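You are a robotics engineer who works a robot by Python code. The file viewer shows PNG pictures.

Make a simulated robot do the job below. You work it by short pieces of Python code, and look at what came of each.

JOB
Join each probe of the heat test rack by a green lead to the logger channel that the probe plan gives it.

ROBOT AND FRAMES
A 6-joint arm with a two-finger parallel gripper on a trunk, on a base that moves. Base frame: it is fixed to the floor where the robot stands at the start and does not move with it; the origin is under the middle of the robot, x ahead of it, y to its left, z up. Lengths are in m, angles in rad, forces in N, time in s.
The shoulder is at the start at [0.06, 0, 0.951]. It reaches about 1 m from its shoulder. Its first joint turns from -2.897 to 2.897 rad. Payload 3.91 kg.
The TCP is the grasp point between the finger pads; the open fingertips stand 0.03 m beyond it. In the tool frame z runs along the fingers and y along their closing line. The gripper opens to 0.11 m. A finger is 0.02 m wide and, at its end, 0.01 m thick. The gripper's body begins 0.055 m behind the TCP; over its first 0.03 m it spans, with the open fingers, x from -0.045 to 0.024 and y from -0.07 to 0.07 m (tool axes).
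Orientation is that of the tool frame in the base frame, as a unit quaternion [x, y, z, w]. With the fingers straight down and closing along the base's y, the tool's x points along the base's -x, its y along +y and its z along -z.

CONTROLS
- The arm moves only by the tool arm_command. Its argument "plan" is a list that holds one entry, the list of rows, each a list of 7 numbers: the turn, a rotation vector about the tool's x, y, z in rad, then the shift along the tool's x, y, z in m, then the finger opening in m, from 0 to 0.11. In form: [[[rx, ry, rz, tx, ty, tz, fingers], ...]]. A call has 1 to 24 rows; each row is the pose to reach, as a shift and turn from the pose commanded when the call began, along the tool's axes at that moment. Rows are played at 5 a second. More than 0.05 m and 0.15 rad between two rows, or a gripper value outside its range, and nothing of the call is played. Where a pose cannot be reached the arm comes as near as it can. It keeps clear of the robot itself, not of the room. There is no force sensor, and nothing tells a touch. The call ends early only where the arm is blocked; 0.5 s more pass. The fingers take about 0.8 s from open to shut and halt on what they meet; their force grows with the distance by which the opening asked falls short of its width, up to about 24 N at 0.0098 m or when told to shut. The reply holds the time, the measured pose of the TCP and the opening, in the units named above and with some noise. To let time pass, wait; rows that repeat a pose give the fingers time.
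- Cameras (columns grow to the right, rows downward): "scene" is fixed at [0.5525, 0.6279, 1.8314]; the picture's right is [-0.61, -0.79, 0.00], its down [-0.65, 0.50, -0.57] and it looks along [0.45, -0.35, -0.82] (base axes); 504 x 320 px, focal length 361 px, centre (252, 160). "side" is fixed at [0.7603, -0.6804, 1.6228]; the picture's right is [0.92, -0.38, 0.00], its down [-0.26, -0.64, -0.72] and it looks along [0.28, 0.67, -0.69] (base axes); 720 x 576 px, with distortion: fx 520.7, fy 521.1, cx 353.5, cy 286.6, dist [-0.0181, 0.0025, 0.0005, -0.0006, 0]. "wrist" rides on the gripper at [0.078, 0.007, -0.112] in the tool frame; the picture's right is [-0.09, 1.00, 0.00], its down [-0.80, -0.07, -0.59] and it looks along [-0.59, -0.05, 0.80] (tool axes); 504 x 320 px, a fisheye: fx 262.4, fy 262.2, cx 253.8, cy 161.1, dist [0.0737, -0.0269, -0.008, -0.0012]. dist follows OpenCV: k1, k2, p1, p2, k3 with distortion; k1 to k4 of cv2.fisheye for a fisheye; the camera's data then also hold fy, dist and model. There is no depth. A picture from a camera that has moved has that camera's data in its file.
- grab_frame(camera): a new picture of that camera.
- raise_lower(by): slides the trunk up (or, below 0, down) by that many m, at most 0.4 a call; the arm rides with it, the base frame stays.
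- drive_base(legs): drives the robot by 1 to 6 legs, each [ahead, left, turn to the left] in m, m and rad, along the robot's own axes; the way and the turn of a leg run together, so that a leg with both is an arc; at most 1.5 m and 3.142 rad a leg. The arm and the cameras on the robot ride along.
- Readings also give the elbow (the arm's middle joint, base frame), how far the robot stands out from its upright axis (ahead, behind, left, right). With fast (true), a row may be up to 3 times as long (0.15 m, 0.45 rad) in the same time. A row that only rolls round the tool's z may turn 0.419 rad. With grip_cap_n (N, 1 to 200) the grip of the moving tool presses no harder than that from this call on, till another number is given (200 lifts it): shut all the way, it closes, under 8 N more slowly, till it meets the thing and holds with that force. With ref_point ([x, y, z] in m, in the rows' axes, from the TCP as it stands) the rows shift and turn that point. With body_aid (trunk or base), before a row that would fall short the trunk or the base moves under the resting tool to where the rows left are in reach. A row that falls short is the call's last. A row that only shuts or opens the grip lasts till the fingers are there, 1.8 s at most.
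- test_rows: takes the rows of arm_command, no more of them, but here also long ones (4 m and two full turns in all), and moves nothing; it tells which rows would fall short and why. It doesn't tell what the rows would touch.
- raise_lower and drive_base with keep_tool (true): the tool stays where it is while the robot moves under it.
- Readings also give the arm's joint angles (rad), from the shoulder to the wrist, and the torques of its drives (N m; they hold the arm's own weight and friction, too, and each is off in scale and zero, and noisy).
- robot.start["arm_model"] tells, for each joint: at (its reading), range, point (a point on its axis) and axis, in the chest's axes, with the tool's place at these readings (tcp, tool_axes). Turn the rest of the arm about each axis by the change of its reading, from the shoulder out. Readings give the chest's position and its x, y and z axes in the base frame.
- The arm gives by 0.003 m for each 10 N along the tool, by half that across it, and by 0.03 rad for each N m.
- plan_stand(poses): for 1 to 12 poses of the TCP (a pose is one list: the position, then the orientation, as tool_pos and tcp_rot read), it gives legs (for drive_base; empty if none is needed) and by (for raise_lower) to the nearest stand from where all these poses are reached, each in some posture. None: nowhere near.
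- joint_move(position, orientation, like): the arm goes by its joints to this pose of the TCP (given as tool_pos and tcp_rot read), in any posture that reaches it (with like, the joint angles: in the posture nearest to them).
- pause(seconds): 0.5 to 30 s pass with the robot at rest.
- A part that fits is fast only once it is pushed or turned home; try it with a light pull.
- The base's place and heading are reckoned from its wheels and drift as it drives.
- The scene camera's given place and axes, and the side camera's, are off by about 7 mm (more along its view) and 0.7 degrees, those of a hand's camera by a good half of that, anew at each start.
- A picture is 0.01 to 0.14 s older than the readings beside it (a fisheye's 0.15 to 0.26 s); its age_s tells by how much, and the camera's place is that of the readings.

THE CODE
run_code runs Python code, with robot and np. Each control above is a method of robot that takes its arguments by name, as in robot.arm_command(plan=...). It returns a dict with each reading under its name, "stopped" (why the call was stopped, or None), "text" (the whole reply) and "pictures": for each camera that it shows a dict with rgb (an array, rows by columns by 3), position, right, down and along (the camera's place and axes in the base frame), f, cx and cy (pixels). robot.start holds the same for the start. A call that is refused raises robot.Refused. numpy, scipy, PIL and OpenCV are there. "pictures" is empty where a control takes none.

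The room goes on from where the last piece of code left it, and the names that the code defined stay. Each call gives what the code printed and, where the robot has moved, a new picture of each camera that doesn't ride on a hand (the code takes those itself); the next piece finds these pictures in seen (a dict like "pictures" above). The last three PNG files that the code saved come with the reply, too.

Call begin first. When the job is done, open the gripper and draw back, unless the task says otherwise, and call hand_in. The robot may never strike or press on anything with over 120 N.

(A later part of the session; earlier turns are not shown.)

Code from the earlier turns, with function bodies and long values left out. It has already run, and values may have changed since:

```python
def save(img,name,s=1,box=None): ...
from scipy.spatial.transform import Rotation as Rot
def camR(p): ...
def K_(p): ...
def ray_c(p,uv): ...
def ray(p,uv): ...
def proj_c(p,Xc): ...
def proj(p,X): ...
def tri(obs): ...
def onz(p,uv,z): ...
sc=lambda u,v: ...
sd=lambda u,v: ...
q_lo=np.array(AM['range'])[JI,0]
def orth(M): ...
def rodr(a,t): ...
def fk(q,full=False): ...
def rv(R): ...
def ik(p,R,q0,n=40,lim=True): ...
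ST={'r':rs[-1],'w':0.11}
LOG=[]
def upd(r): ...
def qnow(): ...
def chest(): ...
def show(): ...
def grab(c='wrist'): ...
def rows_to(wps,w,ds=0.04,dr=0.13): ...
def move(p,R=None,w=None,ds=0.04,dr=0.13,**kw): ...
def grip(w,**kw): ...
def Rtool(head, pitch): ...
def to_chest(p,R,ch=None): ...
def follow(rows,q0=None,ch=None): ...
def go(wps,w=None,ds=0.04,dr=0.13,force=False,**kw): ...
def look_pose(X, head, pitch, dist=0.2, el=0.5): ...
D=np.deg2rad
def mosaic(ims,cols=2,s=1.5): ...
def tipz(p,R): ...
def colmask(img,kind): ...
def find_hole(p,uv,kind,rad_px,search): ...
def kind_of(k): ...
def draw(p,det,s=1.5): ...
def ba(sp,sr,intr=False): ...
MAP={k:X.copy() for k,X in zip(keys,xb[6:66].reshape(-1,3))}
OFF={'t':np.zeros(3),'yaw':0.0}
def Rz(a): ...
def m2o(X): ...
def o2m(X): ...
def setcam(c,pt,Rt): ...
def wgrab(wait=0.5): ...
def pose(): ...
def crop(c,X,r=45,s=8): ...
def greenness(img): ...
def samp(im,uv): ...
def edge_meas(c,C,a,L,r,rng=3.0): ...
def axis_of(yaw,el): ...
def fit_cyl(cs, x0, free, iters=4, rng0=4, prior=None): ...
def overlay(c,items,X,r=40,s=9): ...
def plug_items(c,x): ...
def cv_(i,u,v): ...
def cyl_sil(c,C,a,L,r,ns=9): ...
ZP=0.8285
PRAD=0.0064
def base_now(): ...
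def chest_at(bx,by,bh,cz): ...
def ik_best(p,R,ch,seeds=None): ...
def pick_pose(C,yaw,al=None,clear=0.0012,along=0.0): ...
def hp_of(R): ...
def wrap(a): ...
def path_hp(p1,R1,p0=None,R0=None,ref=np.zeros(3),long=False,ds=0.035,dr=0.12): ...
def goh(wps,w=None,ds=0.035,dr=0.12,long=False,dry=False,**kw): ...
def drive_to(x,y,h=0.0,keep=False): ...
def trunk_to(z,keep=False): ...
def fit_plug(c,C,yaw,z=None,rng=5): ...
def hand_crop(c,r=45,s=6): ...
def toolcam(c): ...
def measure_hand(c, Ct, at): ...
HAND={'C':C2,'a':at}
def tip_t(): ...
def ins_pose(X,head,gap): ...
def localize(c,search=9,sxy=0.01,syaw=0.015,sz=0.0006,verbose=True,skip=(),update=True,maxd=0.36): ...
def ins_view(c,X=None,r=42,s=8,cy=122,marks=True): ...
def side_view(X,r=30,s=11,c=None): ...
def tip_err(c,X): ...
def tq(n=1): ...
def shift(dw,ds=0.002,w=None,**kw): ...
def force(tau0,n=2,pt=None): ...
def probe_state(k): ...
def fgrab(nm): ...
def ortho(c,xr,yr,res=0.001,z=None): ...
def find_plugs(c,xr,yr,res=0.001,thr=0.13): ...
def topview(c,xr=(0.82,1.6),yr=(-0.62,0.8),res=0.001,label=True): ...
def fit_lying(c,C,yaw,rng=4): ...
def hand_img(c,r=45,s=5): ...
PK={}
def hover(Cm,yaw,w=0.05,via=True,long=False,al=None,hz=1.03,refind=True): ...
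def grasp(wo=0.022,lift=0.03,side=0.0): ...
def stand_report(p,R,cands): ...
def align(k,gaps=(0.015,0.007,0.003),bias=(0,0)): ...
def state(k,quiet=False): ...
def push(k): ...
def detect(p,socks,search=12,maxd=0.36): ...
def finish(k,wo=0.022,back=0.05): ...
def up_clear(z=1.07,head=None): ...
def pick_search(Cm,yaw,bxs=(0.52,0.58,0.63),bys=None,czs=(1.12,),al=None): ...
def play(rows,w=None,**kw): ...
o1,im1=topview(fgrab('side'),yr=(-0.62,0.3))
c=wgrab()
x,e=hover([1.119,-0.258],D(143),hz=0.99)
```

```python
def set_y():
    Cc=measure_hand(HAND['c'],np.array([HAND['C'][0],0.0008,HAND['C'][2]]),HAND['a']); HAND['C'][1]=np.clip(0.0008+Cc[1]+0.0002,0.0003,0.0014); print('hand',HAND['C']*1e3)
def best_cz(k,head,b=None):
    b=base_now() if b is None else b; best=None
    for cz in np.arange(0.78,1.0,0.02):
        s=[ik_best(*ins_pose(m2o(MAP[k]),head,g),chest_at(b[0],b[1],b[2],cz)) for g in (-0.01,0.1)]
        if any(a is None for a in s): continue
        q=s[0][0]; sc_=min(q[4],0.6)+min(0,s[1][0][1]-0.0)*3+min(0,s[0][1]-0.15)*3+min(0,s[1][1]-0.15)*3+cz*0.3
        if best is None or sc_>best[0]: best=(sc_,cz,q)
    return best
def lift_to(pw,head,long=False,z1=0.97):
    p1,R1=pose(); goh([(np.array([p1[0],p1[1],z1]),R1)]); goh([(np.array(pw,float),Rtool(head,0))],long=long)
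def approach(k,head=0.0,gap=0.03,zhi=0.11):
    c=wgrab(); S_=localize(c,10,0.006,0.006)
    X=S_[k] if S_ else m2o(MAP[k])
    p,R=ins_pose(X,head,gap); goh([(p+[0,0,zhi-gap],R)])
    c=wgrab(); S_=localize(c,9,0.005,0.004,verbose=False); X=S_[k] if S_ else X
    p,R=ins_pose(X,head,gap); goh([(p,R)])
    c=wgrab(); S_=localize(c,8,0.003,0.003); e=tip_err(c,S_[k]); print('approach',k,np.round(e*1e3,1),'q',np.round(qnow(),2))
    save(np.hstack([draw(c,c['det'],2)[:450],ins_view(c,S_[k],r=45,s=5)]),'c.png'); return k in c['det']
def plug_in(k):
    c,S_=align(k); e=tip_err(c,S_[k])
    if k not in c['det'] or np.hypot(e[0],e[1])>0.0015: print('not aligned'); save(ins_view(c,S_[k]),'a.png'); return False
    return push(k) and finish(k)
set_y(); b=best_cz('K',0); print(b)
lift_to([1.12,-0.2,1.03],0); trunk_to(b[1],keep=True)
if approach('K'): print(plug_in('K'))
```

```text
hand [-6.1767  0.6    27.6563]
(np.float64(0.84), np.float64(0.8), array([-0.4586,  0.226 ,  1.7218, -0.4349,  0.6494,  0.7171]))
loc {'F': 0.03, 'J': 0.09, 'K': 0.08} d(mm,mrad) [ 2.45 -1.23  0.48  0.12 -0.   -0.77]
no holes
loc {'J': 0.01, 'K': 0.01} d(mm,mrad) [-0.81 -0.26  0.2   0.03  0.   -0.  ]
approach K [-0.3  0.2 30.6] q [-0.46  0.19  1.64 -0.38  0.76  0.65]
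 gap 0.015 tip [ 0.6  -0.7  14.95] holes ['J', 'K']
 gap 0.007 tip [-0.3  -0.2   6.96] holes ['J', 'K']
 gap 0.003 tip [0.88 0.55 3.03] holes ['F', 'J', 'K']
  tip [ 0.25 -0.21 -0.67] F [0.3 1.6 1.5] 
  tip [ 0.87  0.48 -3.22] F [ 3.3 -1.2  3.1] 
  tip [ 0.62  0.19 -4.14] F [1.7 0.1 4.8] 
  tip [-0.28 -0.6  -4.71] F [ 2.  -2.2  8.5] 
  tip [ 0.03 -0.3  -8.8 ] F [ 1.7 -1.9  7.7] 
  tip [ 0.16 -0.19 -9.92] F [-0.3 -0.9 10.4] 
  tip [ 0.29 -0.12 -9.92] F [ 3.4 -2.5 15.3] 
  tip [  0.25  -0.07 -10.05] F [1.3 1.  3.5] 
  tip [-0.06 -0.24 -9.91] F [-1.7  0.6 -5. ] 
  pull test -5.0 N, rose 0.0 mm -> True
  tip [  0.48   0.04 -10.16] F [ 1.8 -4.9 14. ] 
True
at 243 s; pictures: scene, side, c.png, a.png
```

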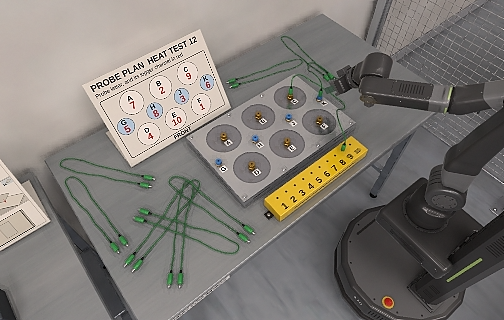

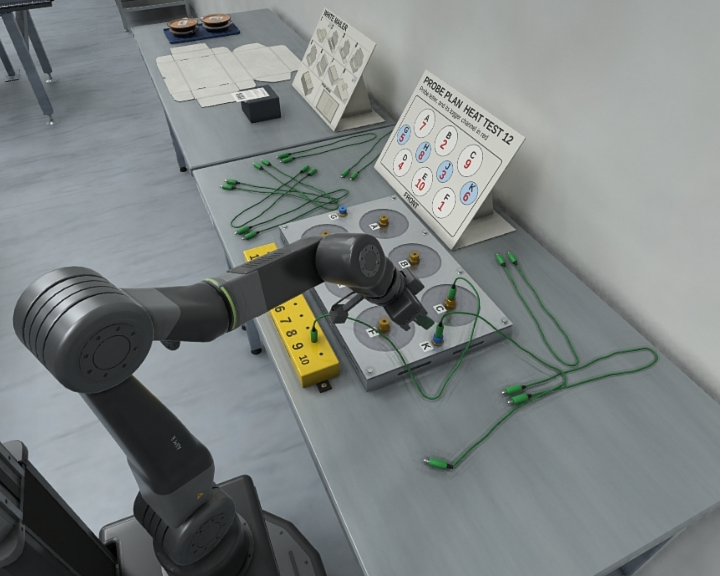

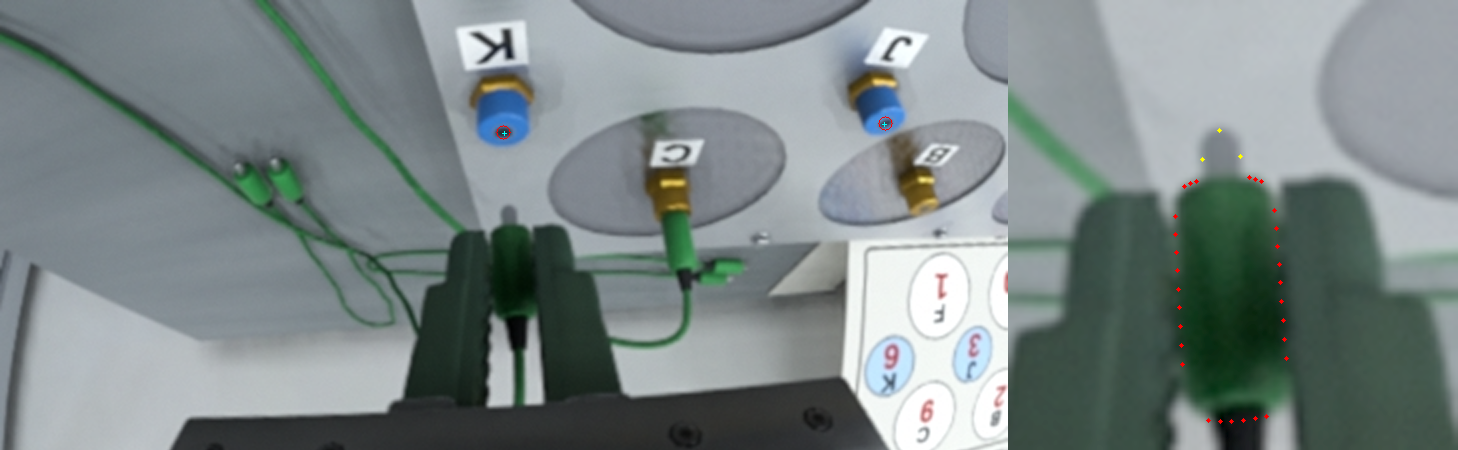

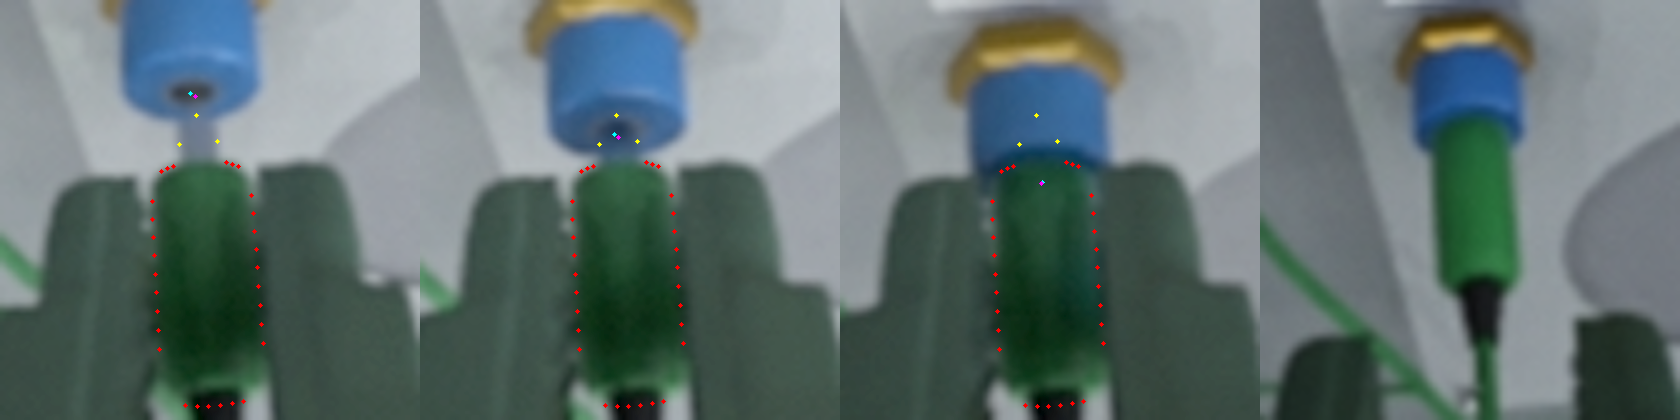

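```python
def leave(z=1.07):
    p,R=pose(); h,t=hp_of(R)
    trunk_to(ST['r']['chest position'][2]+max(0.05,z-0.03-p[2]))
    p,R=pose(); f=np.array([np.cos(h),np.sin(h),0])
    goh([(np.array([p[0],p[1],z])+f*(0.08 if p[0]<0.96 else 0.0),Rtool(h,0))])
leave(); trunk_to(1.12,keep=True)
o1,im1=topview(fgrab('side'),yr=(-0.62,0.3)); save(im1,'a.png')
```

```text
0 [1.4679 0.0362] 72 450
1 [1.4393 0.0425] 71 436
2 [ 1.2756 -0.0113] -128 406
3 [ 1.2492 -0.2756] 177 415
4 [ 1.2479 -0.2974] 171 523
5 [ 1.1956 -0.0948] -127 338
6 [ 1.0481 -0.3477] 139 403
7 [ 0.9555 -0.0056] -106 316
at 251 s; pictures: scene, side, a.png
```

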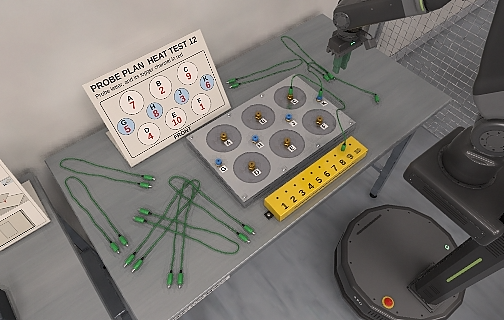

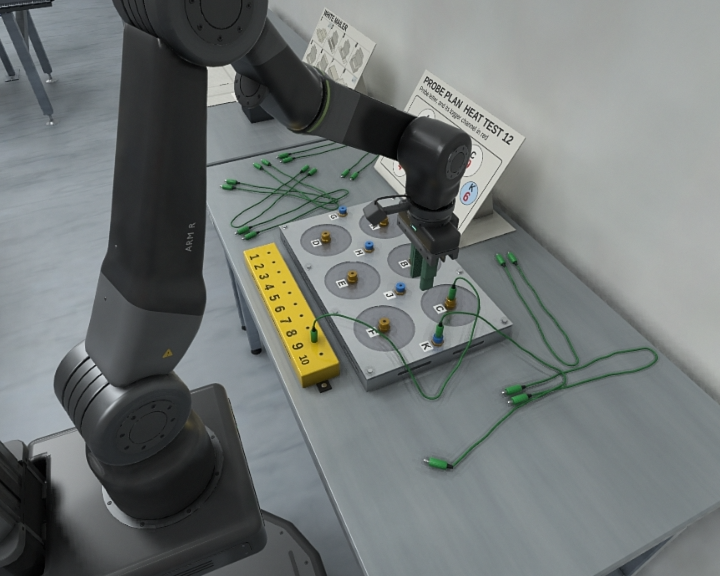

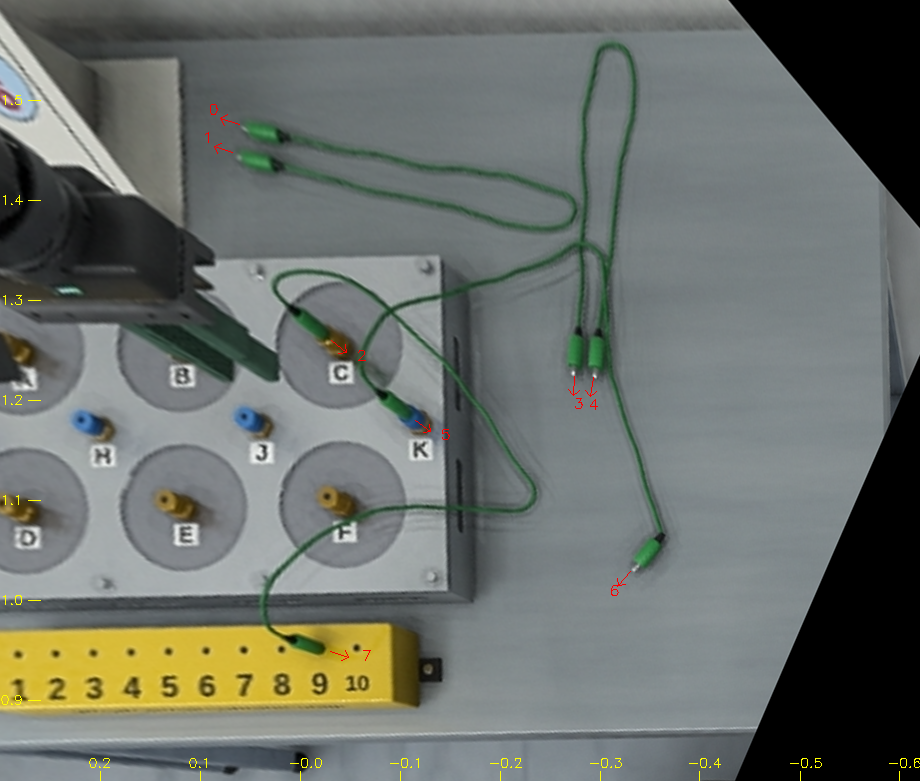

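```python
x,e=hover([1.049,-0.348],D(137),hz=0.99); save(PK['c']['rgb'],'a.png',1.5)
if e<0.4 and grasp():
    set_y(); lift_to([1.0,-0.2,1.06],0)
    drive_to(0.46,-0.04,keep=True); show()
    b=best_cz('6',0); print(b); trunk_to(b[1],keep=True)
    goh([(np.array([0.96,0.03,1.06]),Rtool(0,0))])
    print(approach('6'))
```

```text
found [0.0226 0.2787 0.    ] 4.025251535086448
hover fit [ 1.0519 -0.3528  0.8285  2.4722  0.      0.026   0.0064] 0.16 30
 dz 0.025 fit d [0.1 0.2] 0.3 L 25.6 0.17 poserr [0.  0.5 1.2]
 dz 0.008 fit d [-0.3 -0. ] -0.2 L 25.5 0.17 poserr [-0.5 -0.2 -0.5]
 dz 0.0 fit d [-0.1 -0.1] -0.0 L 25.4 0.22 poserr [ 0.9 -0.3  0.4]
 width 0.0127 0.0127 Ct [-4.4425  0.8    28.9032] closed [-4.9414  0.8    28.2429] lifted [-4.9845  0.8    28.1857] y -0.15 -0.25 lean 37.1
hand [-4.9845  0.75   28.1857]
t 272.1 pos [0.998, -0.2009, 1.0617] rot [0.0, 1.0, 0.002, 0.001] w 0.0127 q [ 0.18   0.639  1.457  0.003  1.045 -0.199] base [0.4569, -0.0323, -0.02] chest [0.4587, -0.0373, 1.1152]
(np.float64(0.73710322984653), np.float64(0.8), array([-0.5148,  0.0621,  1.9653, -0.5332,  0.5967,  0.8612]))
loc {'2': 0.02, '3': 0.01, '4': 0.03, '5': 0.04, '6': 0.03, '7': 0.06, '8': 0.06, '10': 0.04} d(mm,mrad) [-2.03  1.25  0.2   0.01  0.   -3.48]
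loc {'1': 0.07, '2': 0.02, '3': 0.03, '4': 0.02, '5': 0.04, '6': 0.09, '7': 0.09, '8': 0.04, '10': 0.14} d(mm,mrad) [-0.8  -0.07 -0.06  0.92  0.01 -0.9 ]
approach 6 [ 0.1  0.9 30.9] q [-0.55  0.01  1.88 -0.47  0.73  0.8 ]
True
at 284 s; pictures: scene, side, a.png, b.png, c.png
```

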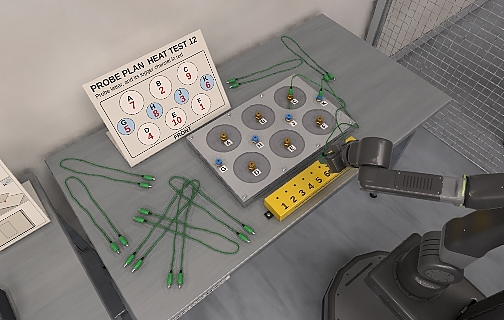

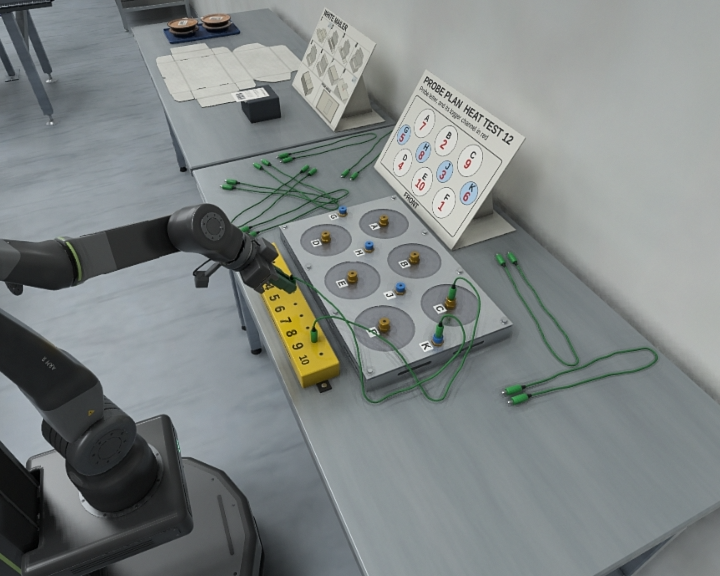

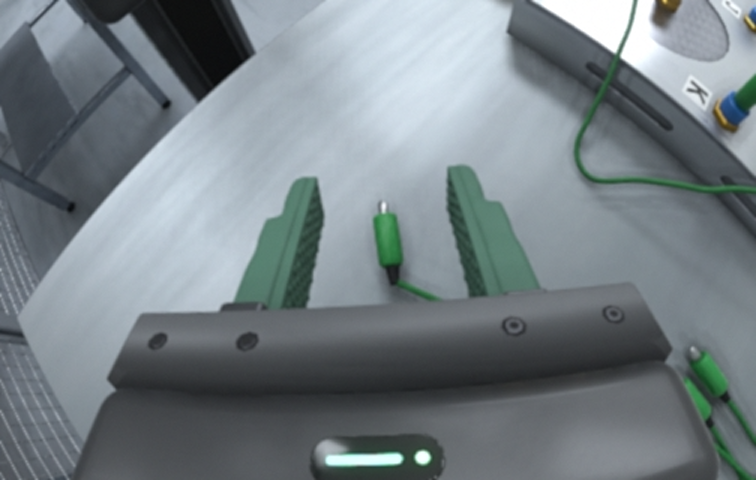

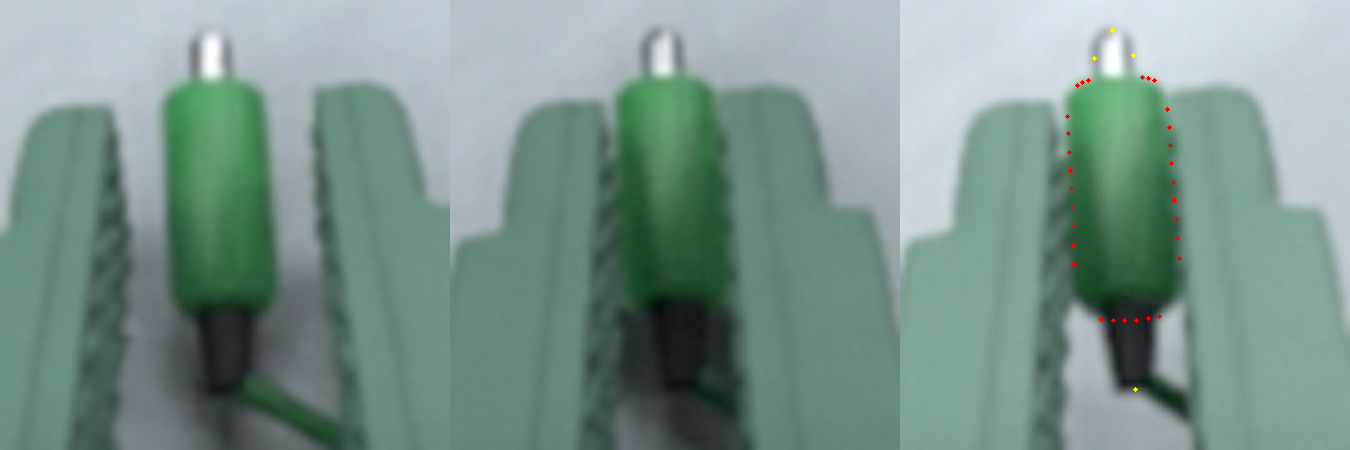

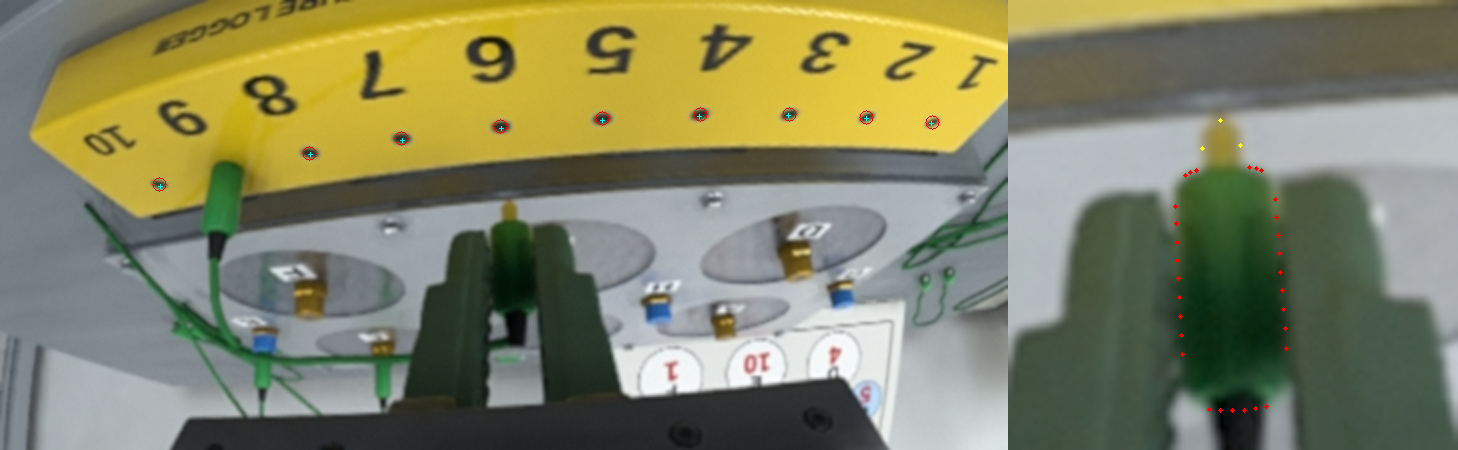

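```python
ok=plug_in('6'); print(ok)
if ok: leave(1.08)
```

```text
gap 0.015 tip [ 1.14  0.7  14.74] holes ['1', '2', '3', '4', '5', '6', '7', '8', '10']
 gap 0.007 tip [-0.01 -0.73  6.9 ] holes ['2', '3', '4', '5', '6', '7', '8', '10']
 gap 0.003 tip [ 0.15 -0.28  2.96] holes ['2', '3', '4', '5', '6', '7', '8', '10']
  tip [ 0.51  0.13 -0.76] F [ 2.4 -2.1  0.7] 
  tip [ 0.65  0.04 -2.57] F [ 1.4 -1.5  2.6] 
  tip [ 0.59  0.03 -4.31] F [ 3.2 -0.6  6. ] 
  tip [ 0.62  0.03 -5.76] F [ 6.1 -4.4  9.2] 
  tip [  0.58   0.05 -10.08] F [ 6.  -5.3  8.3] 
  tip [  0.7    0.02 -10.2 ] F [ 8.2 -6.9 14.3] 
  tip [  0.55   0.03 -10.22] F [ 0.1 -0.4 -2.3] 
  pull test -2.3 N, rose -0.03 mm -> True
  tip [  0.67   0.03 -10.18] F [ 4.8 -3.7 14.4] 
True
at 311 s; pictures: scene, side, a.png
```

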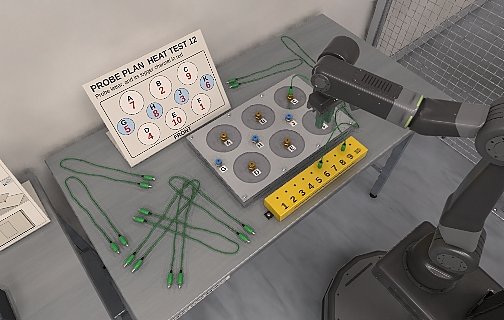

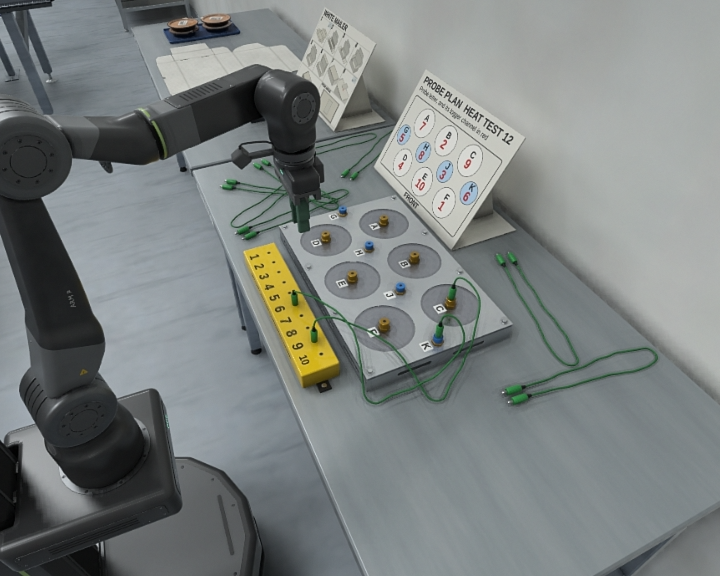

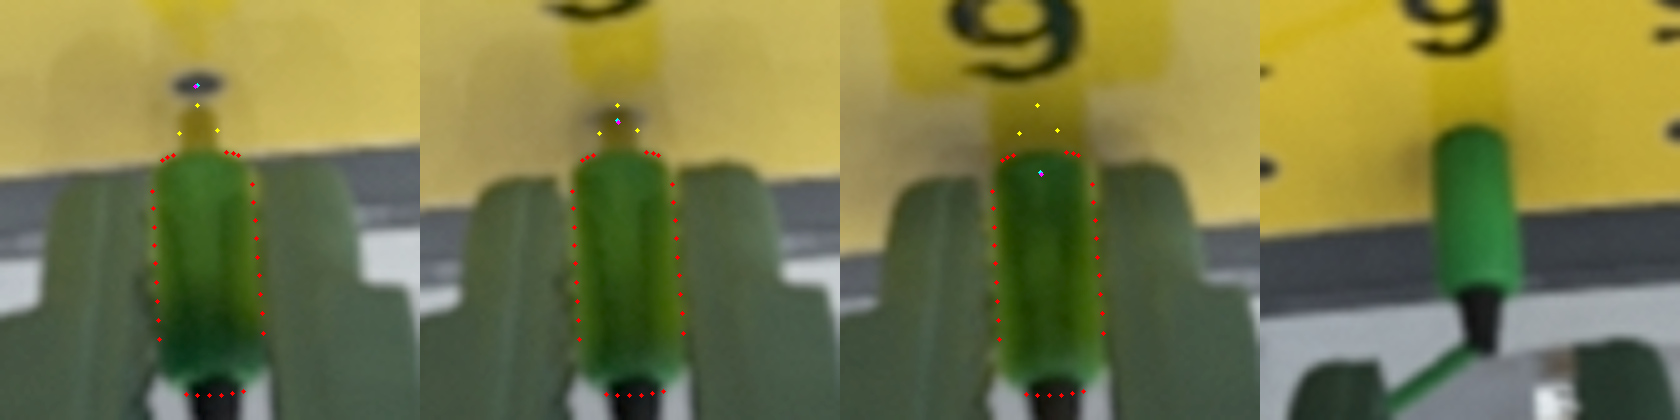

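```python
trunk_to(1.12,keep=True); drive_to(0.62,-0.18); show()
p,R=look_pose(m2o([1.12,-0.03,0.88]),0,0,0.3,0.3); goh([(p,R)]); c=wgrab(); localize(c,12)
x,e=hover([1.248,-0.298],D(176),al=D(75),hz=1.03); show(); save(PK['c']['rgb'],'a.png',2)
print(find_plugs(PK['c'],(1.18,1.32),(-0.36,-0.22),0.0005)[0])
```

```text
t 316.4 pos [1.1369, -0.0886, 1.081] rot [-0.002, 1.0, -0.001, 0.0] w 0.0215 q [-0.368  0.534  1.583 -0.003  1.025  0.351] base [0.6253, -0.1851, -0.018] chest [0.6244, -0.1856, 1.1201]
loc {'E': 0.03, 'F': 0.03, 'J': 0.05} d(mm,mrad) [ 3.1  -2.57  0.03 -0.   -0.02 -1.22]
found [-1.2861  1.5882  0.    ] 0.6462579905845381
hover fit [ 1.2467 -0.3035  0.8285  3.0652  0.      0.0281  0.0064] 0.17 30
t 322.4 pos [1.2586, -0.3044, 0.9103] rot [0.038, 0.991, 0.002, -0.132] w 0.0504 q [ 0.072  1.117  1.051 -0.009  1.234 -0.007] base [0.6254, -0.1852, -0.018] chest [0.6272, -0.1855, 1.1202]
[(array([ 1.2494, -0.2829,  0.8285]), np.float64(3.032588811384212), 370.0), (array([ 1.2475, -0.3035,  0.8285]), np.float64(3.068812785836271), 370.25)]
at 322 s; pictures: scene, side, a.png
```

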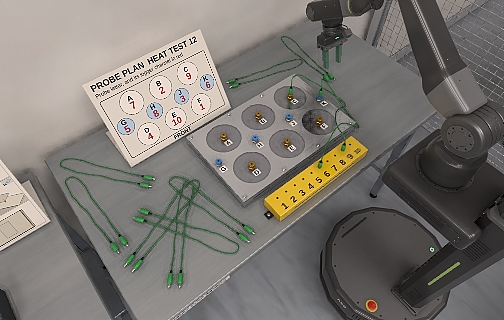

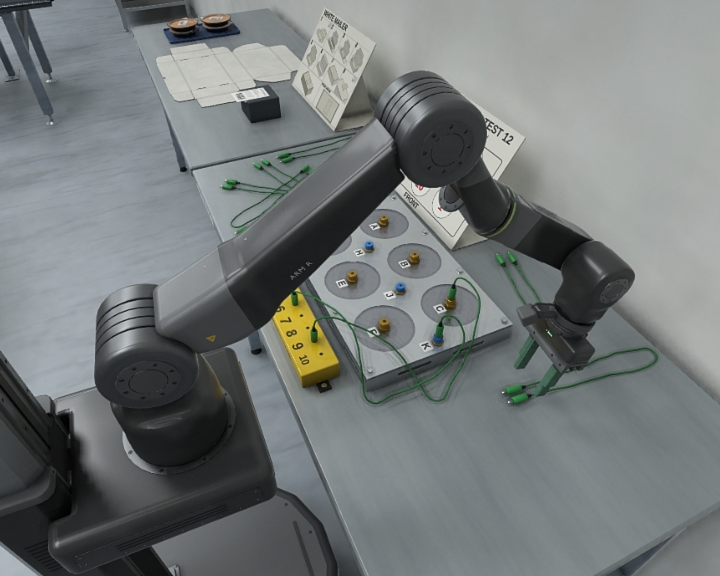

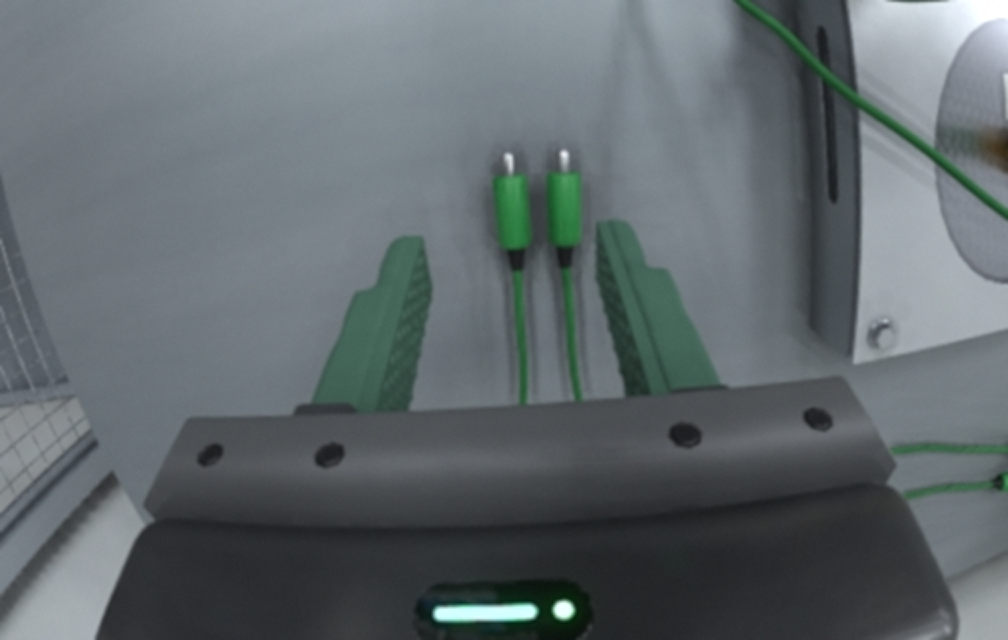

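```python
def fit_lying(c,C,yaw,rng=4):
    return fit_cyl([c],[C[0],C[1],ZP,yaw,0,0.0265,PRAD],[0,1,3,5],4,rng)
def grab_simple(wo=0.022,side=0.0):
    x=PK['x']; al=PK['al']; ey=np.array([0,1.,0])
    for dz in (0.025,0.014,0.0):
        p,R=pick_pose(x[:3],x[3],al,along=0.0); p=p+R@ey*(side-0.0007)
        goh([(p+[0,0,dz],R)],w=wo,ds=0.015 if dz else 0.003); c=wgrab()
        if dz:
            x2,e,n=fit_lying(c,x[:3],x[3],3)
            if e<0.6 and np.linalg.norm(x2[:2]-x[:2])<0.004: x=x2
            t0=tq(1)
        print(' dz',dz,'poserr',np.round((pose()[0]-p-[0,0,dz])*1e3,1))
    print(' F',force(t0,1,np.array([0,0,0.03])))
    grip(0.0); cb=wgrab(); print(' width',ST['r']['width']); PK['z']=pose()[0][2]
    shift([0,0,0.025],ds=0.01); cc=wgrab()
    save(np.hstack([hand_img(c),hand_img(cb),hand_img(cc)]),'b.png'); return 0.0115<ST['r']['width']<0.0137
def lay(Cm,yaw,via=(),zc=0.025,wo=0.03,long=False):
    p,R=pick_pose(m2o([Cm[0],Cm[1],ZP]),yaw,PK['al'],along=0.0)
    goh(list(via)+[(p+[0,0,zc],R)],ds=0.025,long=long); goh([(p+[0,0,0.006],R)],ds=0.01); wgrab(); goh([(p+[0,0,0.0005],R)],ds=0.003)
    grip(wo); shift([0,0,0.06],ds=0.02)
if grab_simple(0.024,-0.0062):
    lay([1.02,-0.42],D(165))
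    o1,im1=topview(fgrab('side'),yr=(-0.62,0.3)); save(im1,'a.png')
```

```text
dz 0.025 poserr [-0.2  0.   1.4]
 dz 0.014 poserr [ 0.2 -0.6  0.5]
 dz 0.0 poserr [-2.1 -1.1  0.4]
 F [-0.0241 -0.2712 -0.036 ]
 width 0.0128
0 [1.468  0.0363] 73 449
1 [1.4393 0.0425] 72 425
2 [ 1.1952 -0.095 ] -126 320
3 [ 1.0168 -0.4178] 168 257
4 [ 0.9555 -0.0058] -108 304
5 [0.9525 0.1094] -102 362
at 336 s; pictures: scene, side, b.png, a.png
```

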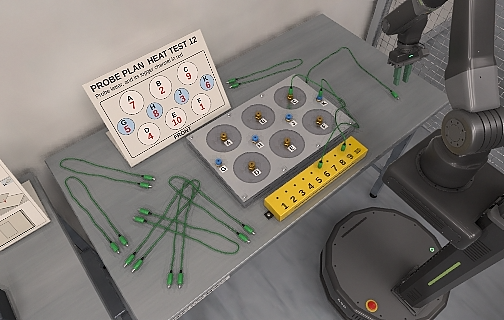

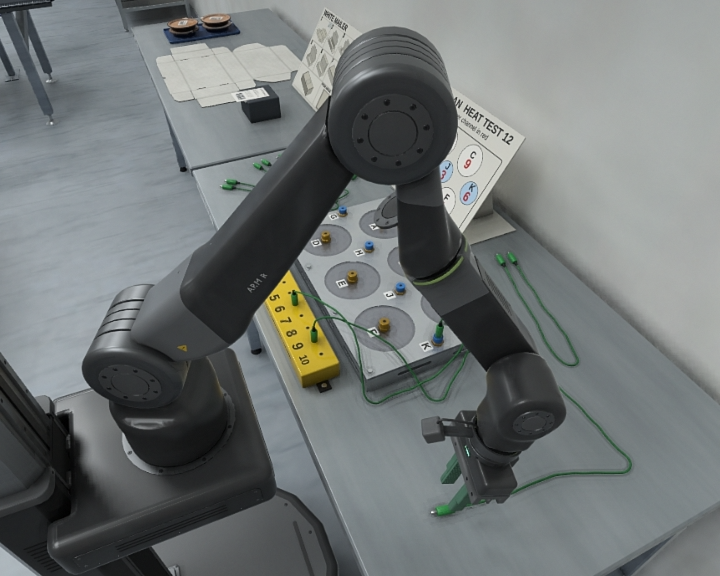

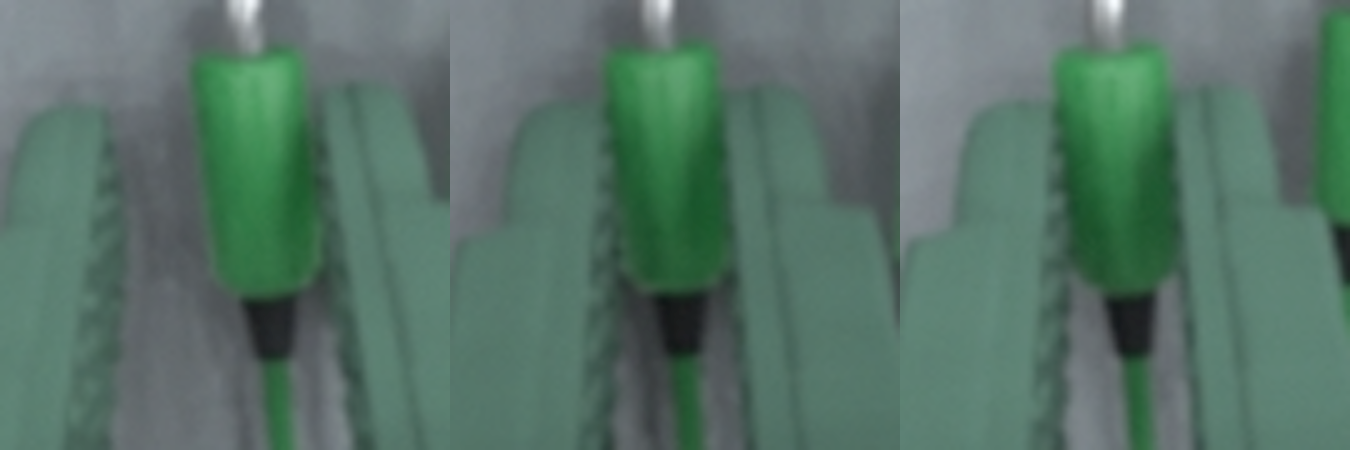

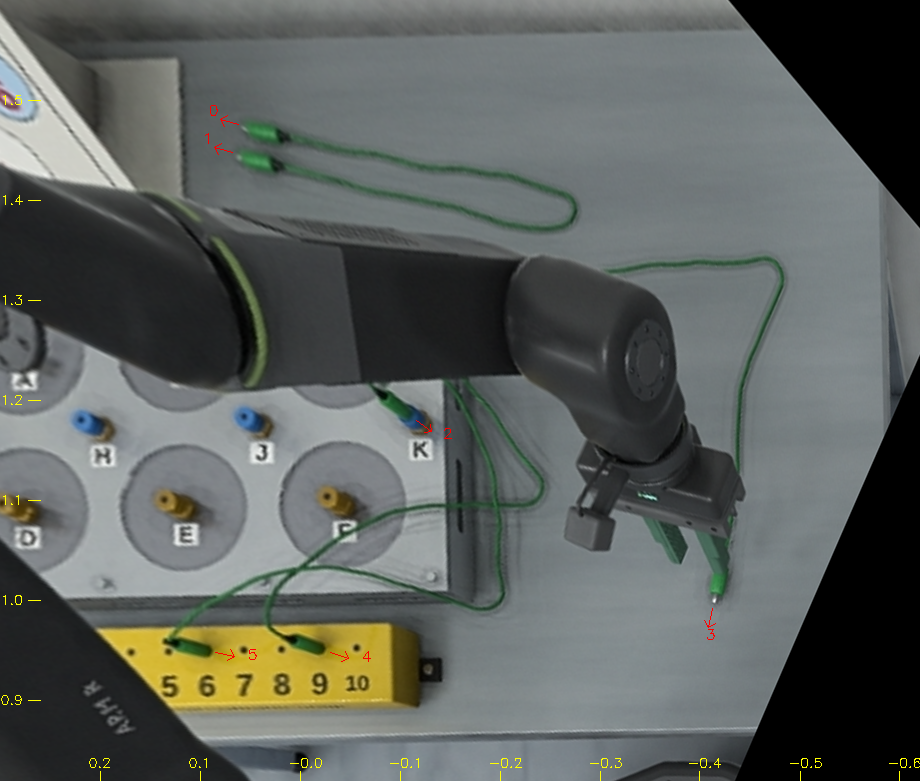

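```python
def survey(Xm,head=0.0,pitch=-0.2,dist=0.36,half=0.24,name='a.png'):
    p,R=look_pose(m2o([Xm[0],Xm[1],ZP]),head,pitch,dist,0.35); p1,R1=pose()
    goh(([(np.array([p1[0],p1[1],max(p1[2],1.0)]),R1)] if p1[2]<1.0 else [])+[(p,R)],w=0.11); c=wgrab()
    c2=dict(c); c2['position']=o2m(c['position']); Rw=Rz(-OFF['yaw'])@camR(c); c2['right'],c2['down'],c2['along']=Rw.T
    o,im=topview(c2,(Xm[0]-half,Xm[0]+half),(Xm[1]-half*1.3,Xm[1]+half*1.3),0.0007); save(im,name); return o,c
o,c=survey([1.25,-0.27],pitch=-0.1,dist=0.33)
```

```text
0 [1.4374 0.0353] -137 208
1 [ 1.2619 -0.1812] 138 339
2 [ 1.2505 -0.014 ] -109 400
at 340 s; pictures: scene, side, a.png
```

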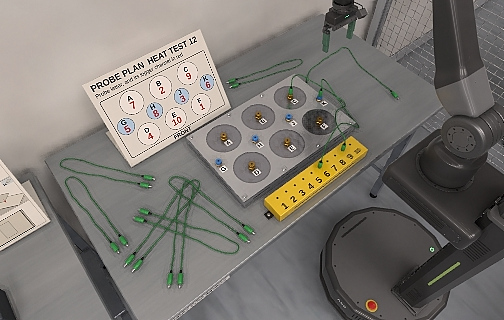

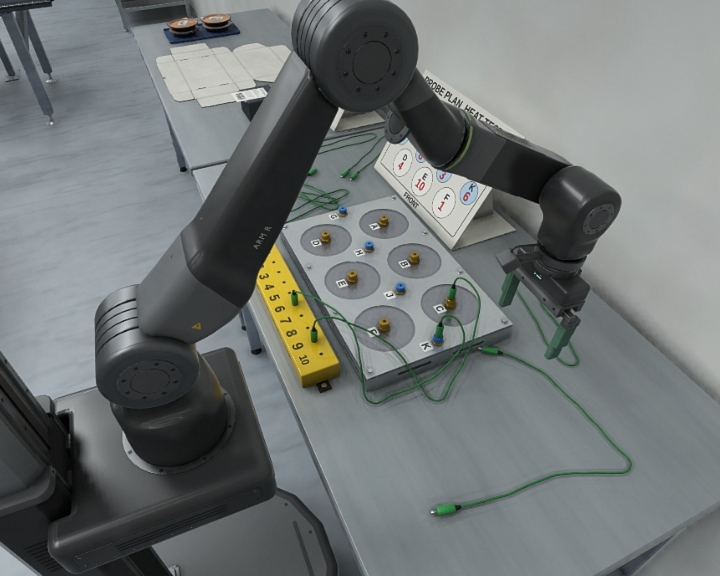

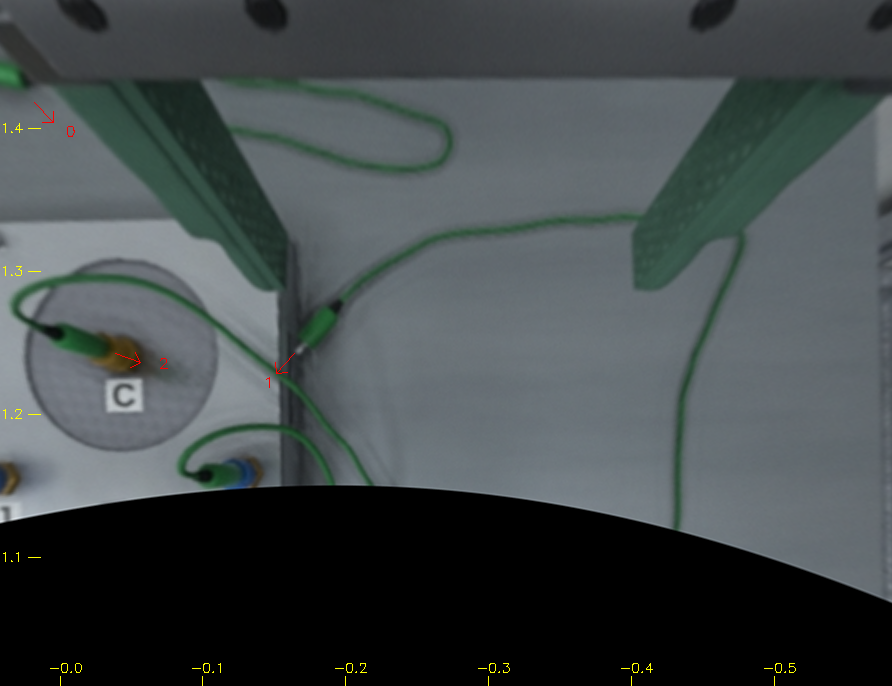

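```python
def grab_simple(wo=0.022,side=0.0,along=0.0):
    x=PK['x']; al=PK['al']; ey=np.array([0,1.,0])
    for dz in (0.035,0.014,0.0):
        p,R=pick_pose(x[:3],x[3],al,along=along); p=p+R@ey*(side-0.0007)
        goh([(p+[0,0,dz],R)],w=wo,ds=0.012 if dz else 0.003); c=wgrab()
        if dz:
            x2,e,n=fit_lying(c,x[:3],x[3],3)
            if e<0.6 and np.linalg.norm(x2[:2]-x[:2])<0.004: x=x2
            t0=tq(1)
        print(' dz',dz,'poserr',np.round((pose()[0]-p-[0,0,dz])*1e3,1))
    print(' F',force(t0,1,np.array([0,0,0.03])))
    grip(0.0); cb=wgrab(); print(' width',ST['r']['width']); PK['along']=along
    p,R=pose(); shift(-R[:,2]*0.025,ds=0.01); cc=wgrab()
    save(np.hstack([hand_img(c,60,4),hand_img(cb,60,4),hand_img(cc,60,4)]),'b.png'); return 0.0105<ST['r']['width']<0.0137
def lay(Cm,yaw,via=(),zc=0.025,wo=0.03,long=False):
    p,R=pick_pose(m2o([Cm[0],Cm[1],ZP]),yaw,PK['al'],along=PK['along'])
    goh(list(via)+[(p+[0,0,zc],R)],ds=0.025,long=long); goh([(p+[0,0,0.006],R)],ds=0.01); wgrab(); goh([(p+[0,0,0.0005],R)],ds=0.003)
    grip(wo); shift([0,0,0.06],ds=0.02)
C_=m2o([1.262,-0.181,ZP]); p,R=pick_pose(C_,D(138),D(72),along=-0.016)
goh([(p+[0,0,0.16],R)],w=0.018); goh([(p+[0,0,0.07],R)]); c=wgrab()
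o=find_plugs(c,(C_[0]-0.04,C_[0]+0.04),(C_[1]-0.04,C_[1]+0.04),0.0005)[0]; print(o)
x,e,n=fit_lying(c,o[0][0],o[0][1]); print(x,e); PK.update(x=x,al=D(72),c=c)
save(c['rgb'],'a.png',2); save(topview(c,(1.18,1.36),(-0.3,-0.1),0.0003)[1],'b.png')
```

```text
[(array([ 1.264 , -0.1896,  0.8285]), np.float64(2.4432965175386188), 311.75)]
[ 1.2631 -0.1886  0.8285  2.4304  0.      0.0286  0.0064] 0.155310389533488
0 [ 1.2641 -0.1897] 139 313
at 343 s; pictures: scene, side, a.png, b.png
```

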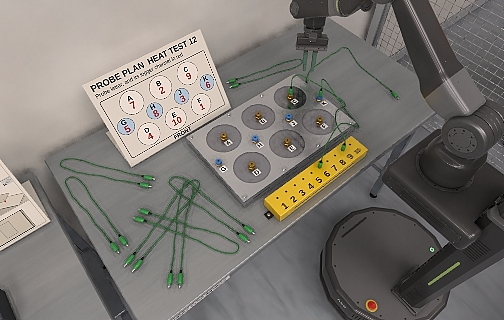

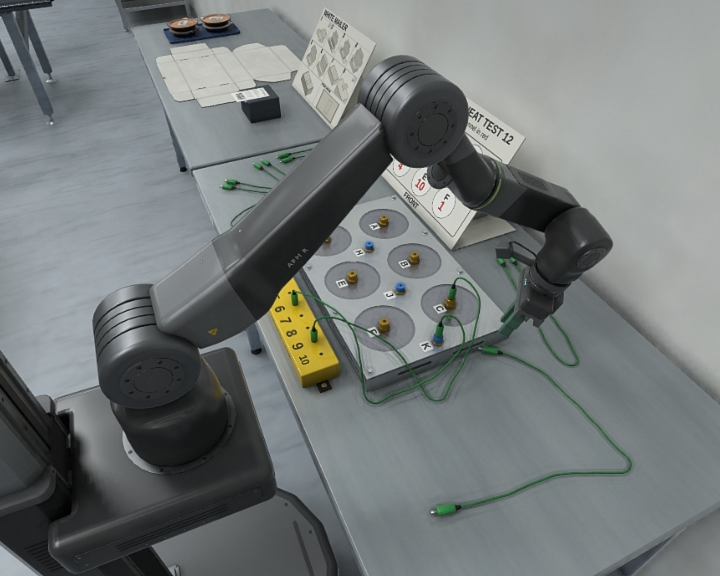

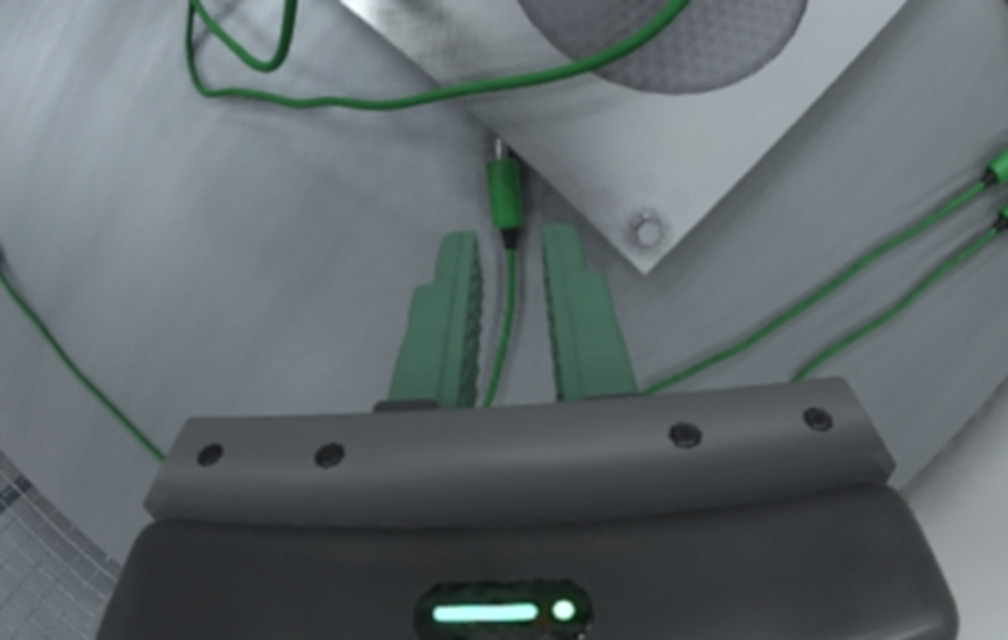

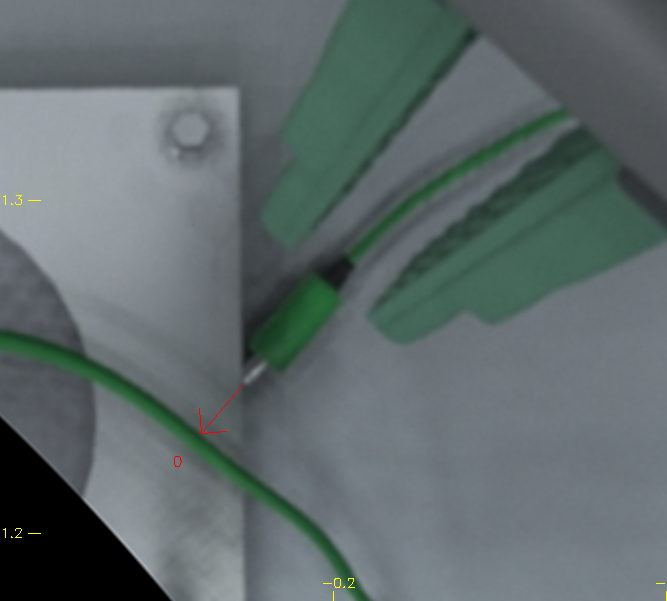

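```python
if grab_simple(0.018,0.0,-0.015):
    p,R=pose()
    lay([1.04,-0.32],D(165),via=[(p+[0.0,-0.10,0.0],R)])
    o,c=survey([1.08,-0.36],pitch=-0.15,dist=0.33)
```

```text
dz 0.035 poserr [-0.2 -1.3 -0.9]
 dz 0.014 poserr [-0.8 -0.1 -0.9]
 dz 0.0 poserr [ 0.7  1.1 -0.3]
 F [0.1113 0.0701 0.1524]
 width 0.0124
0 [ 1.1955 -0.0886] -123 479
1 [ 1.0413 -0.3195] 164 346
2 [ 1.021  -0.4208] 170 345
at 360 s; pictures: scene, side, b.png, a.png
```

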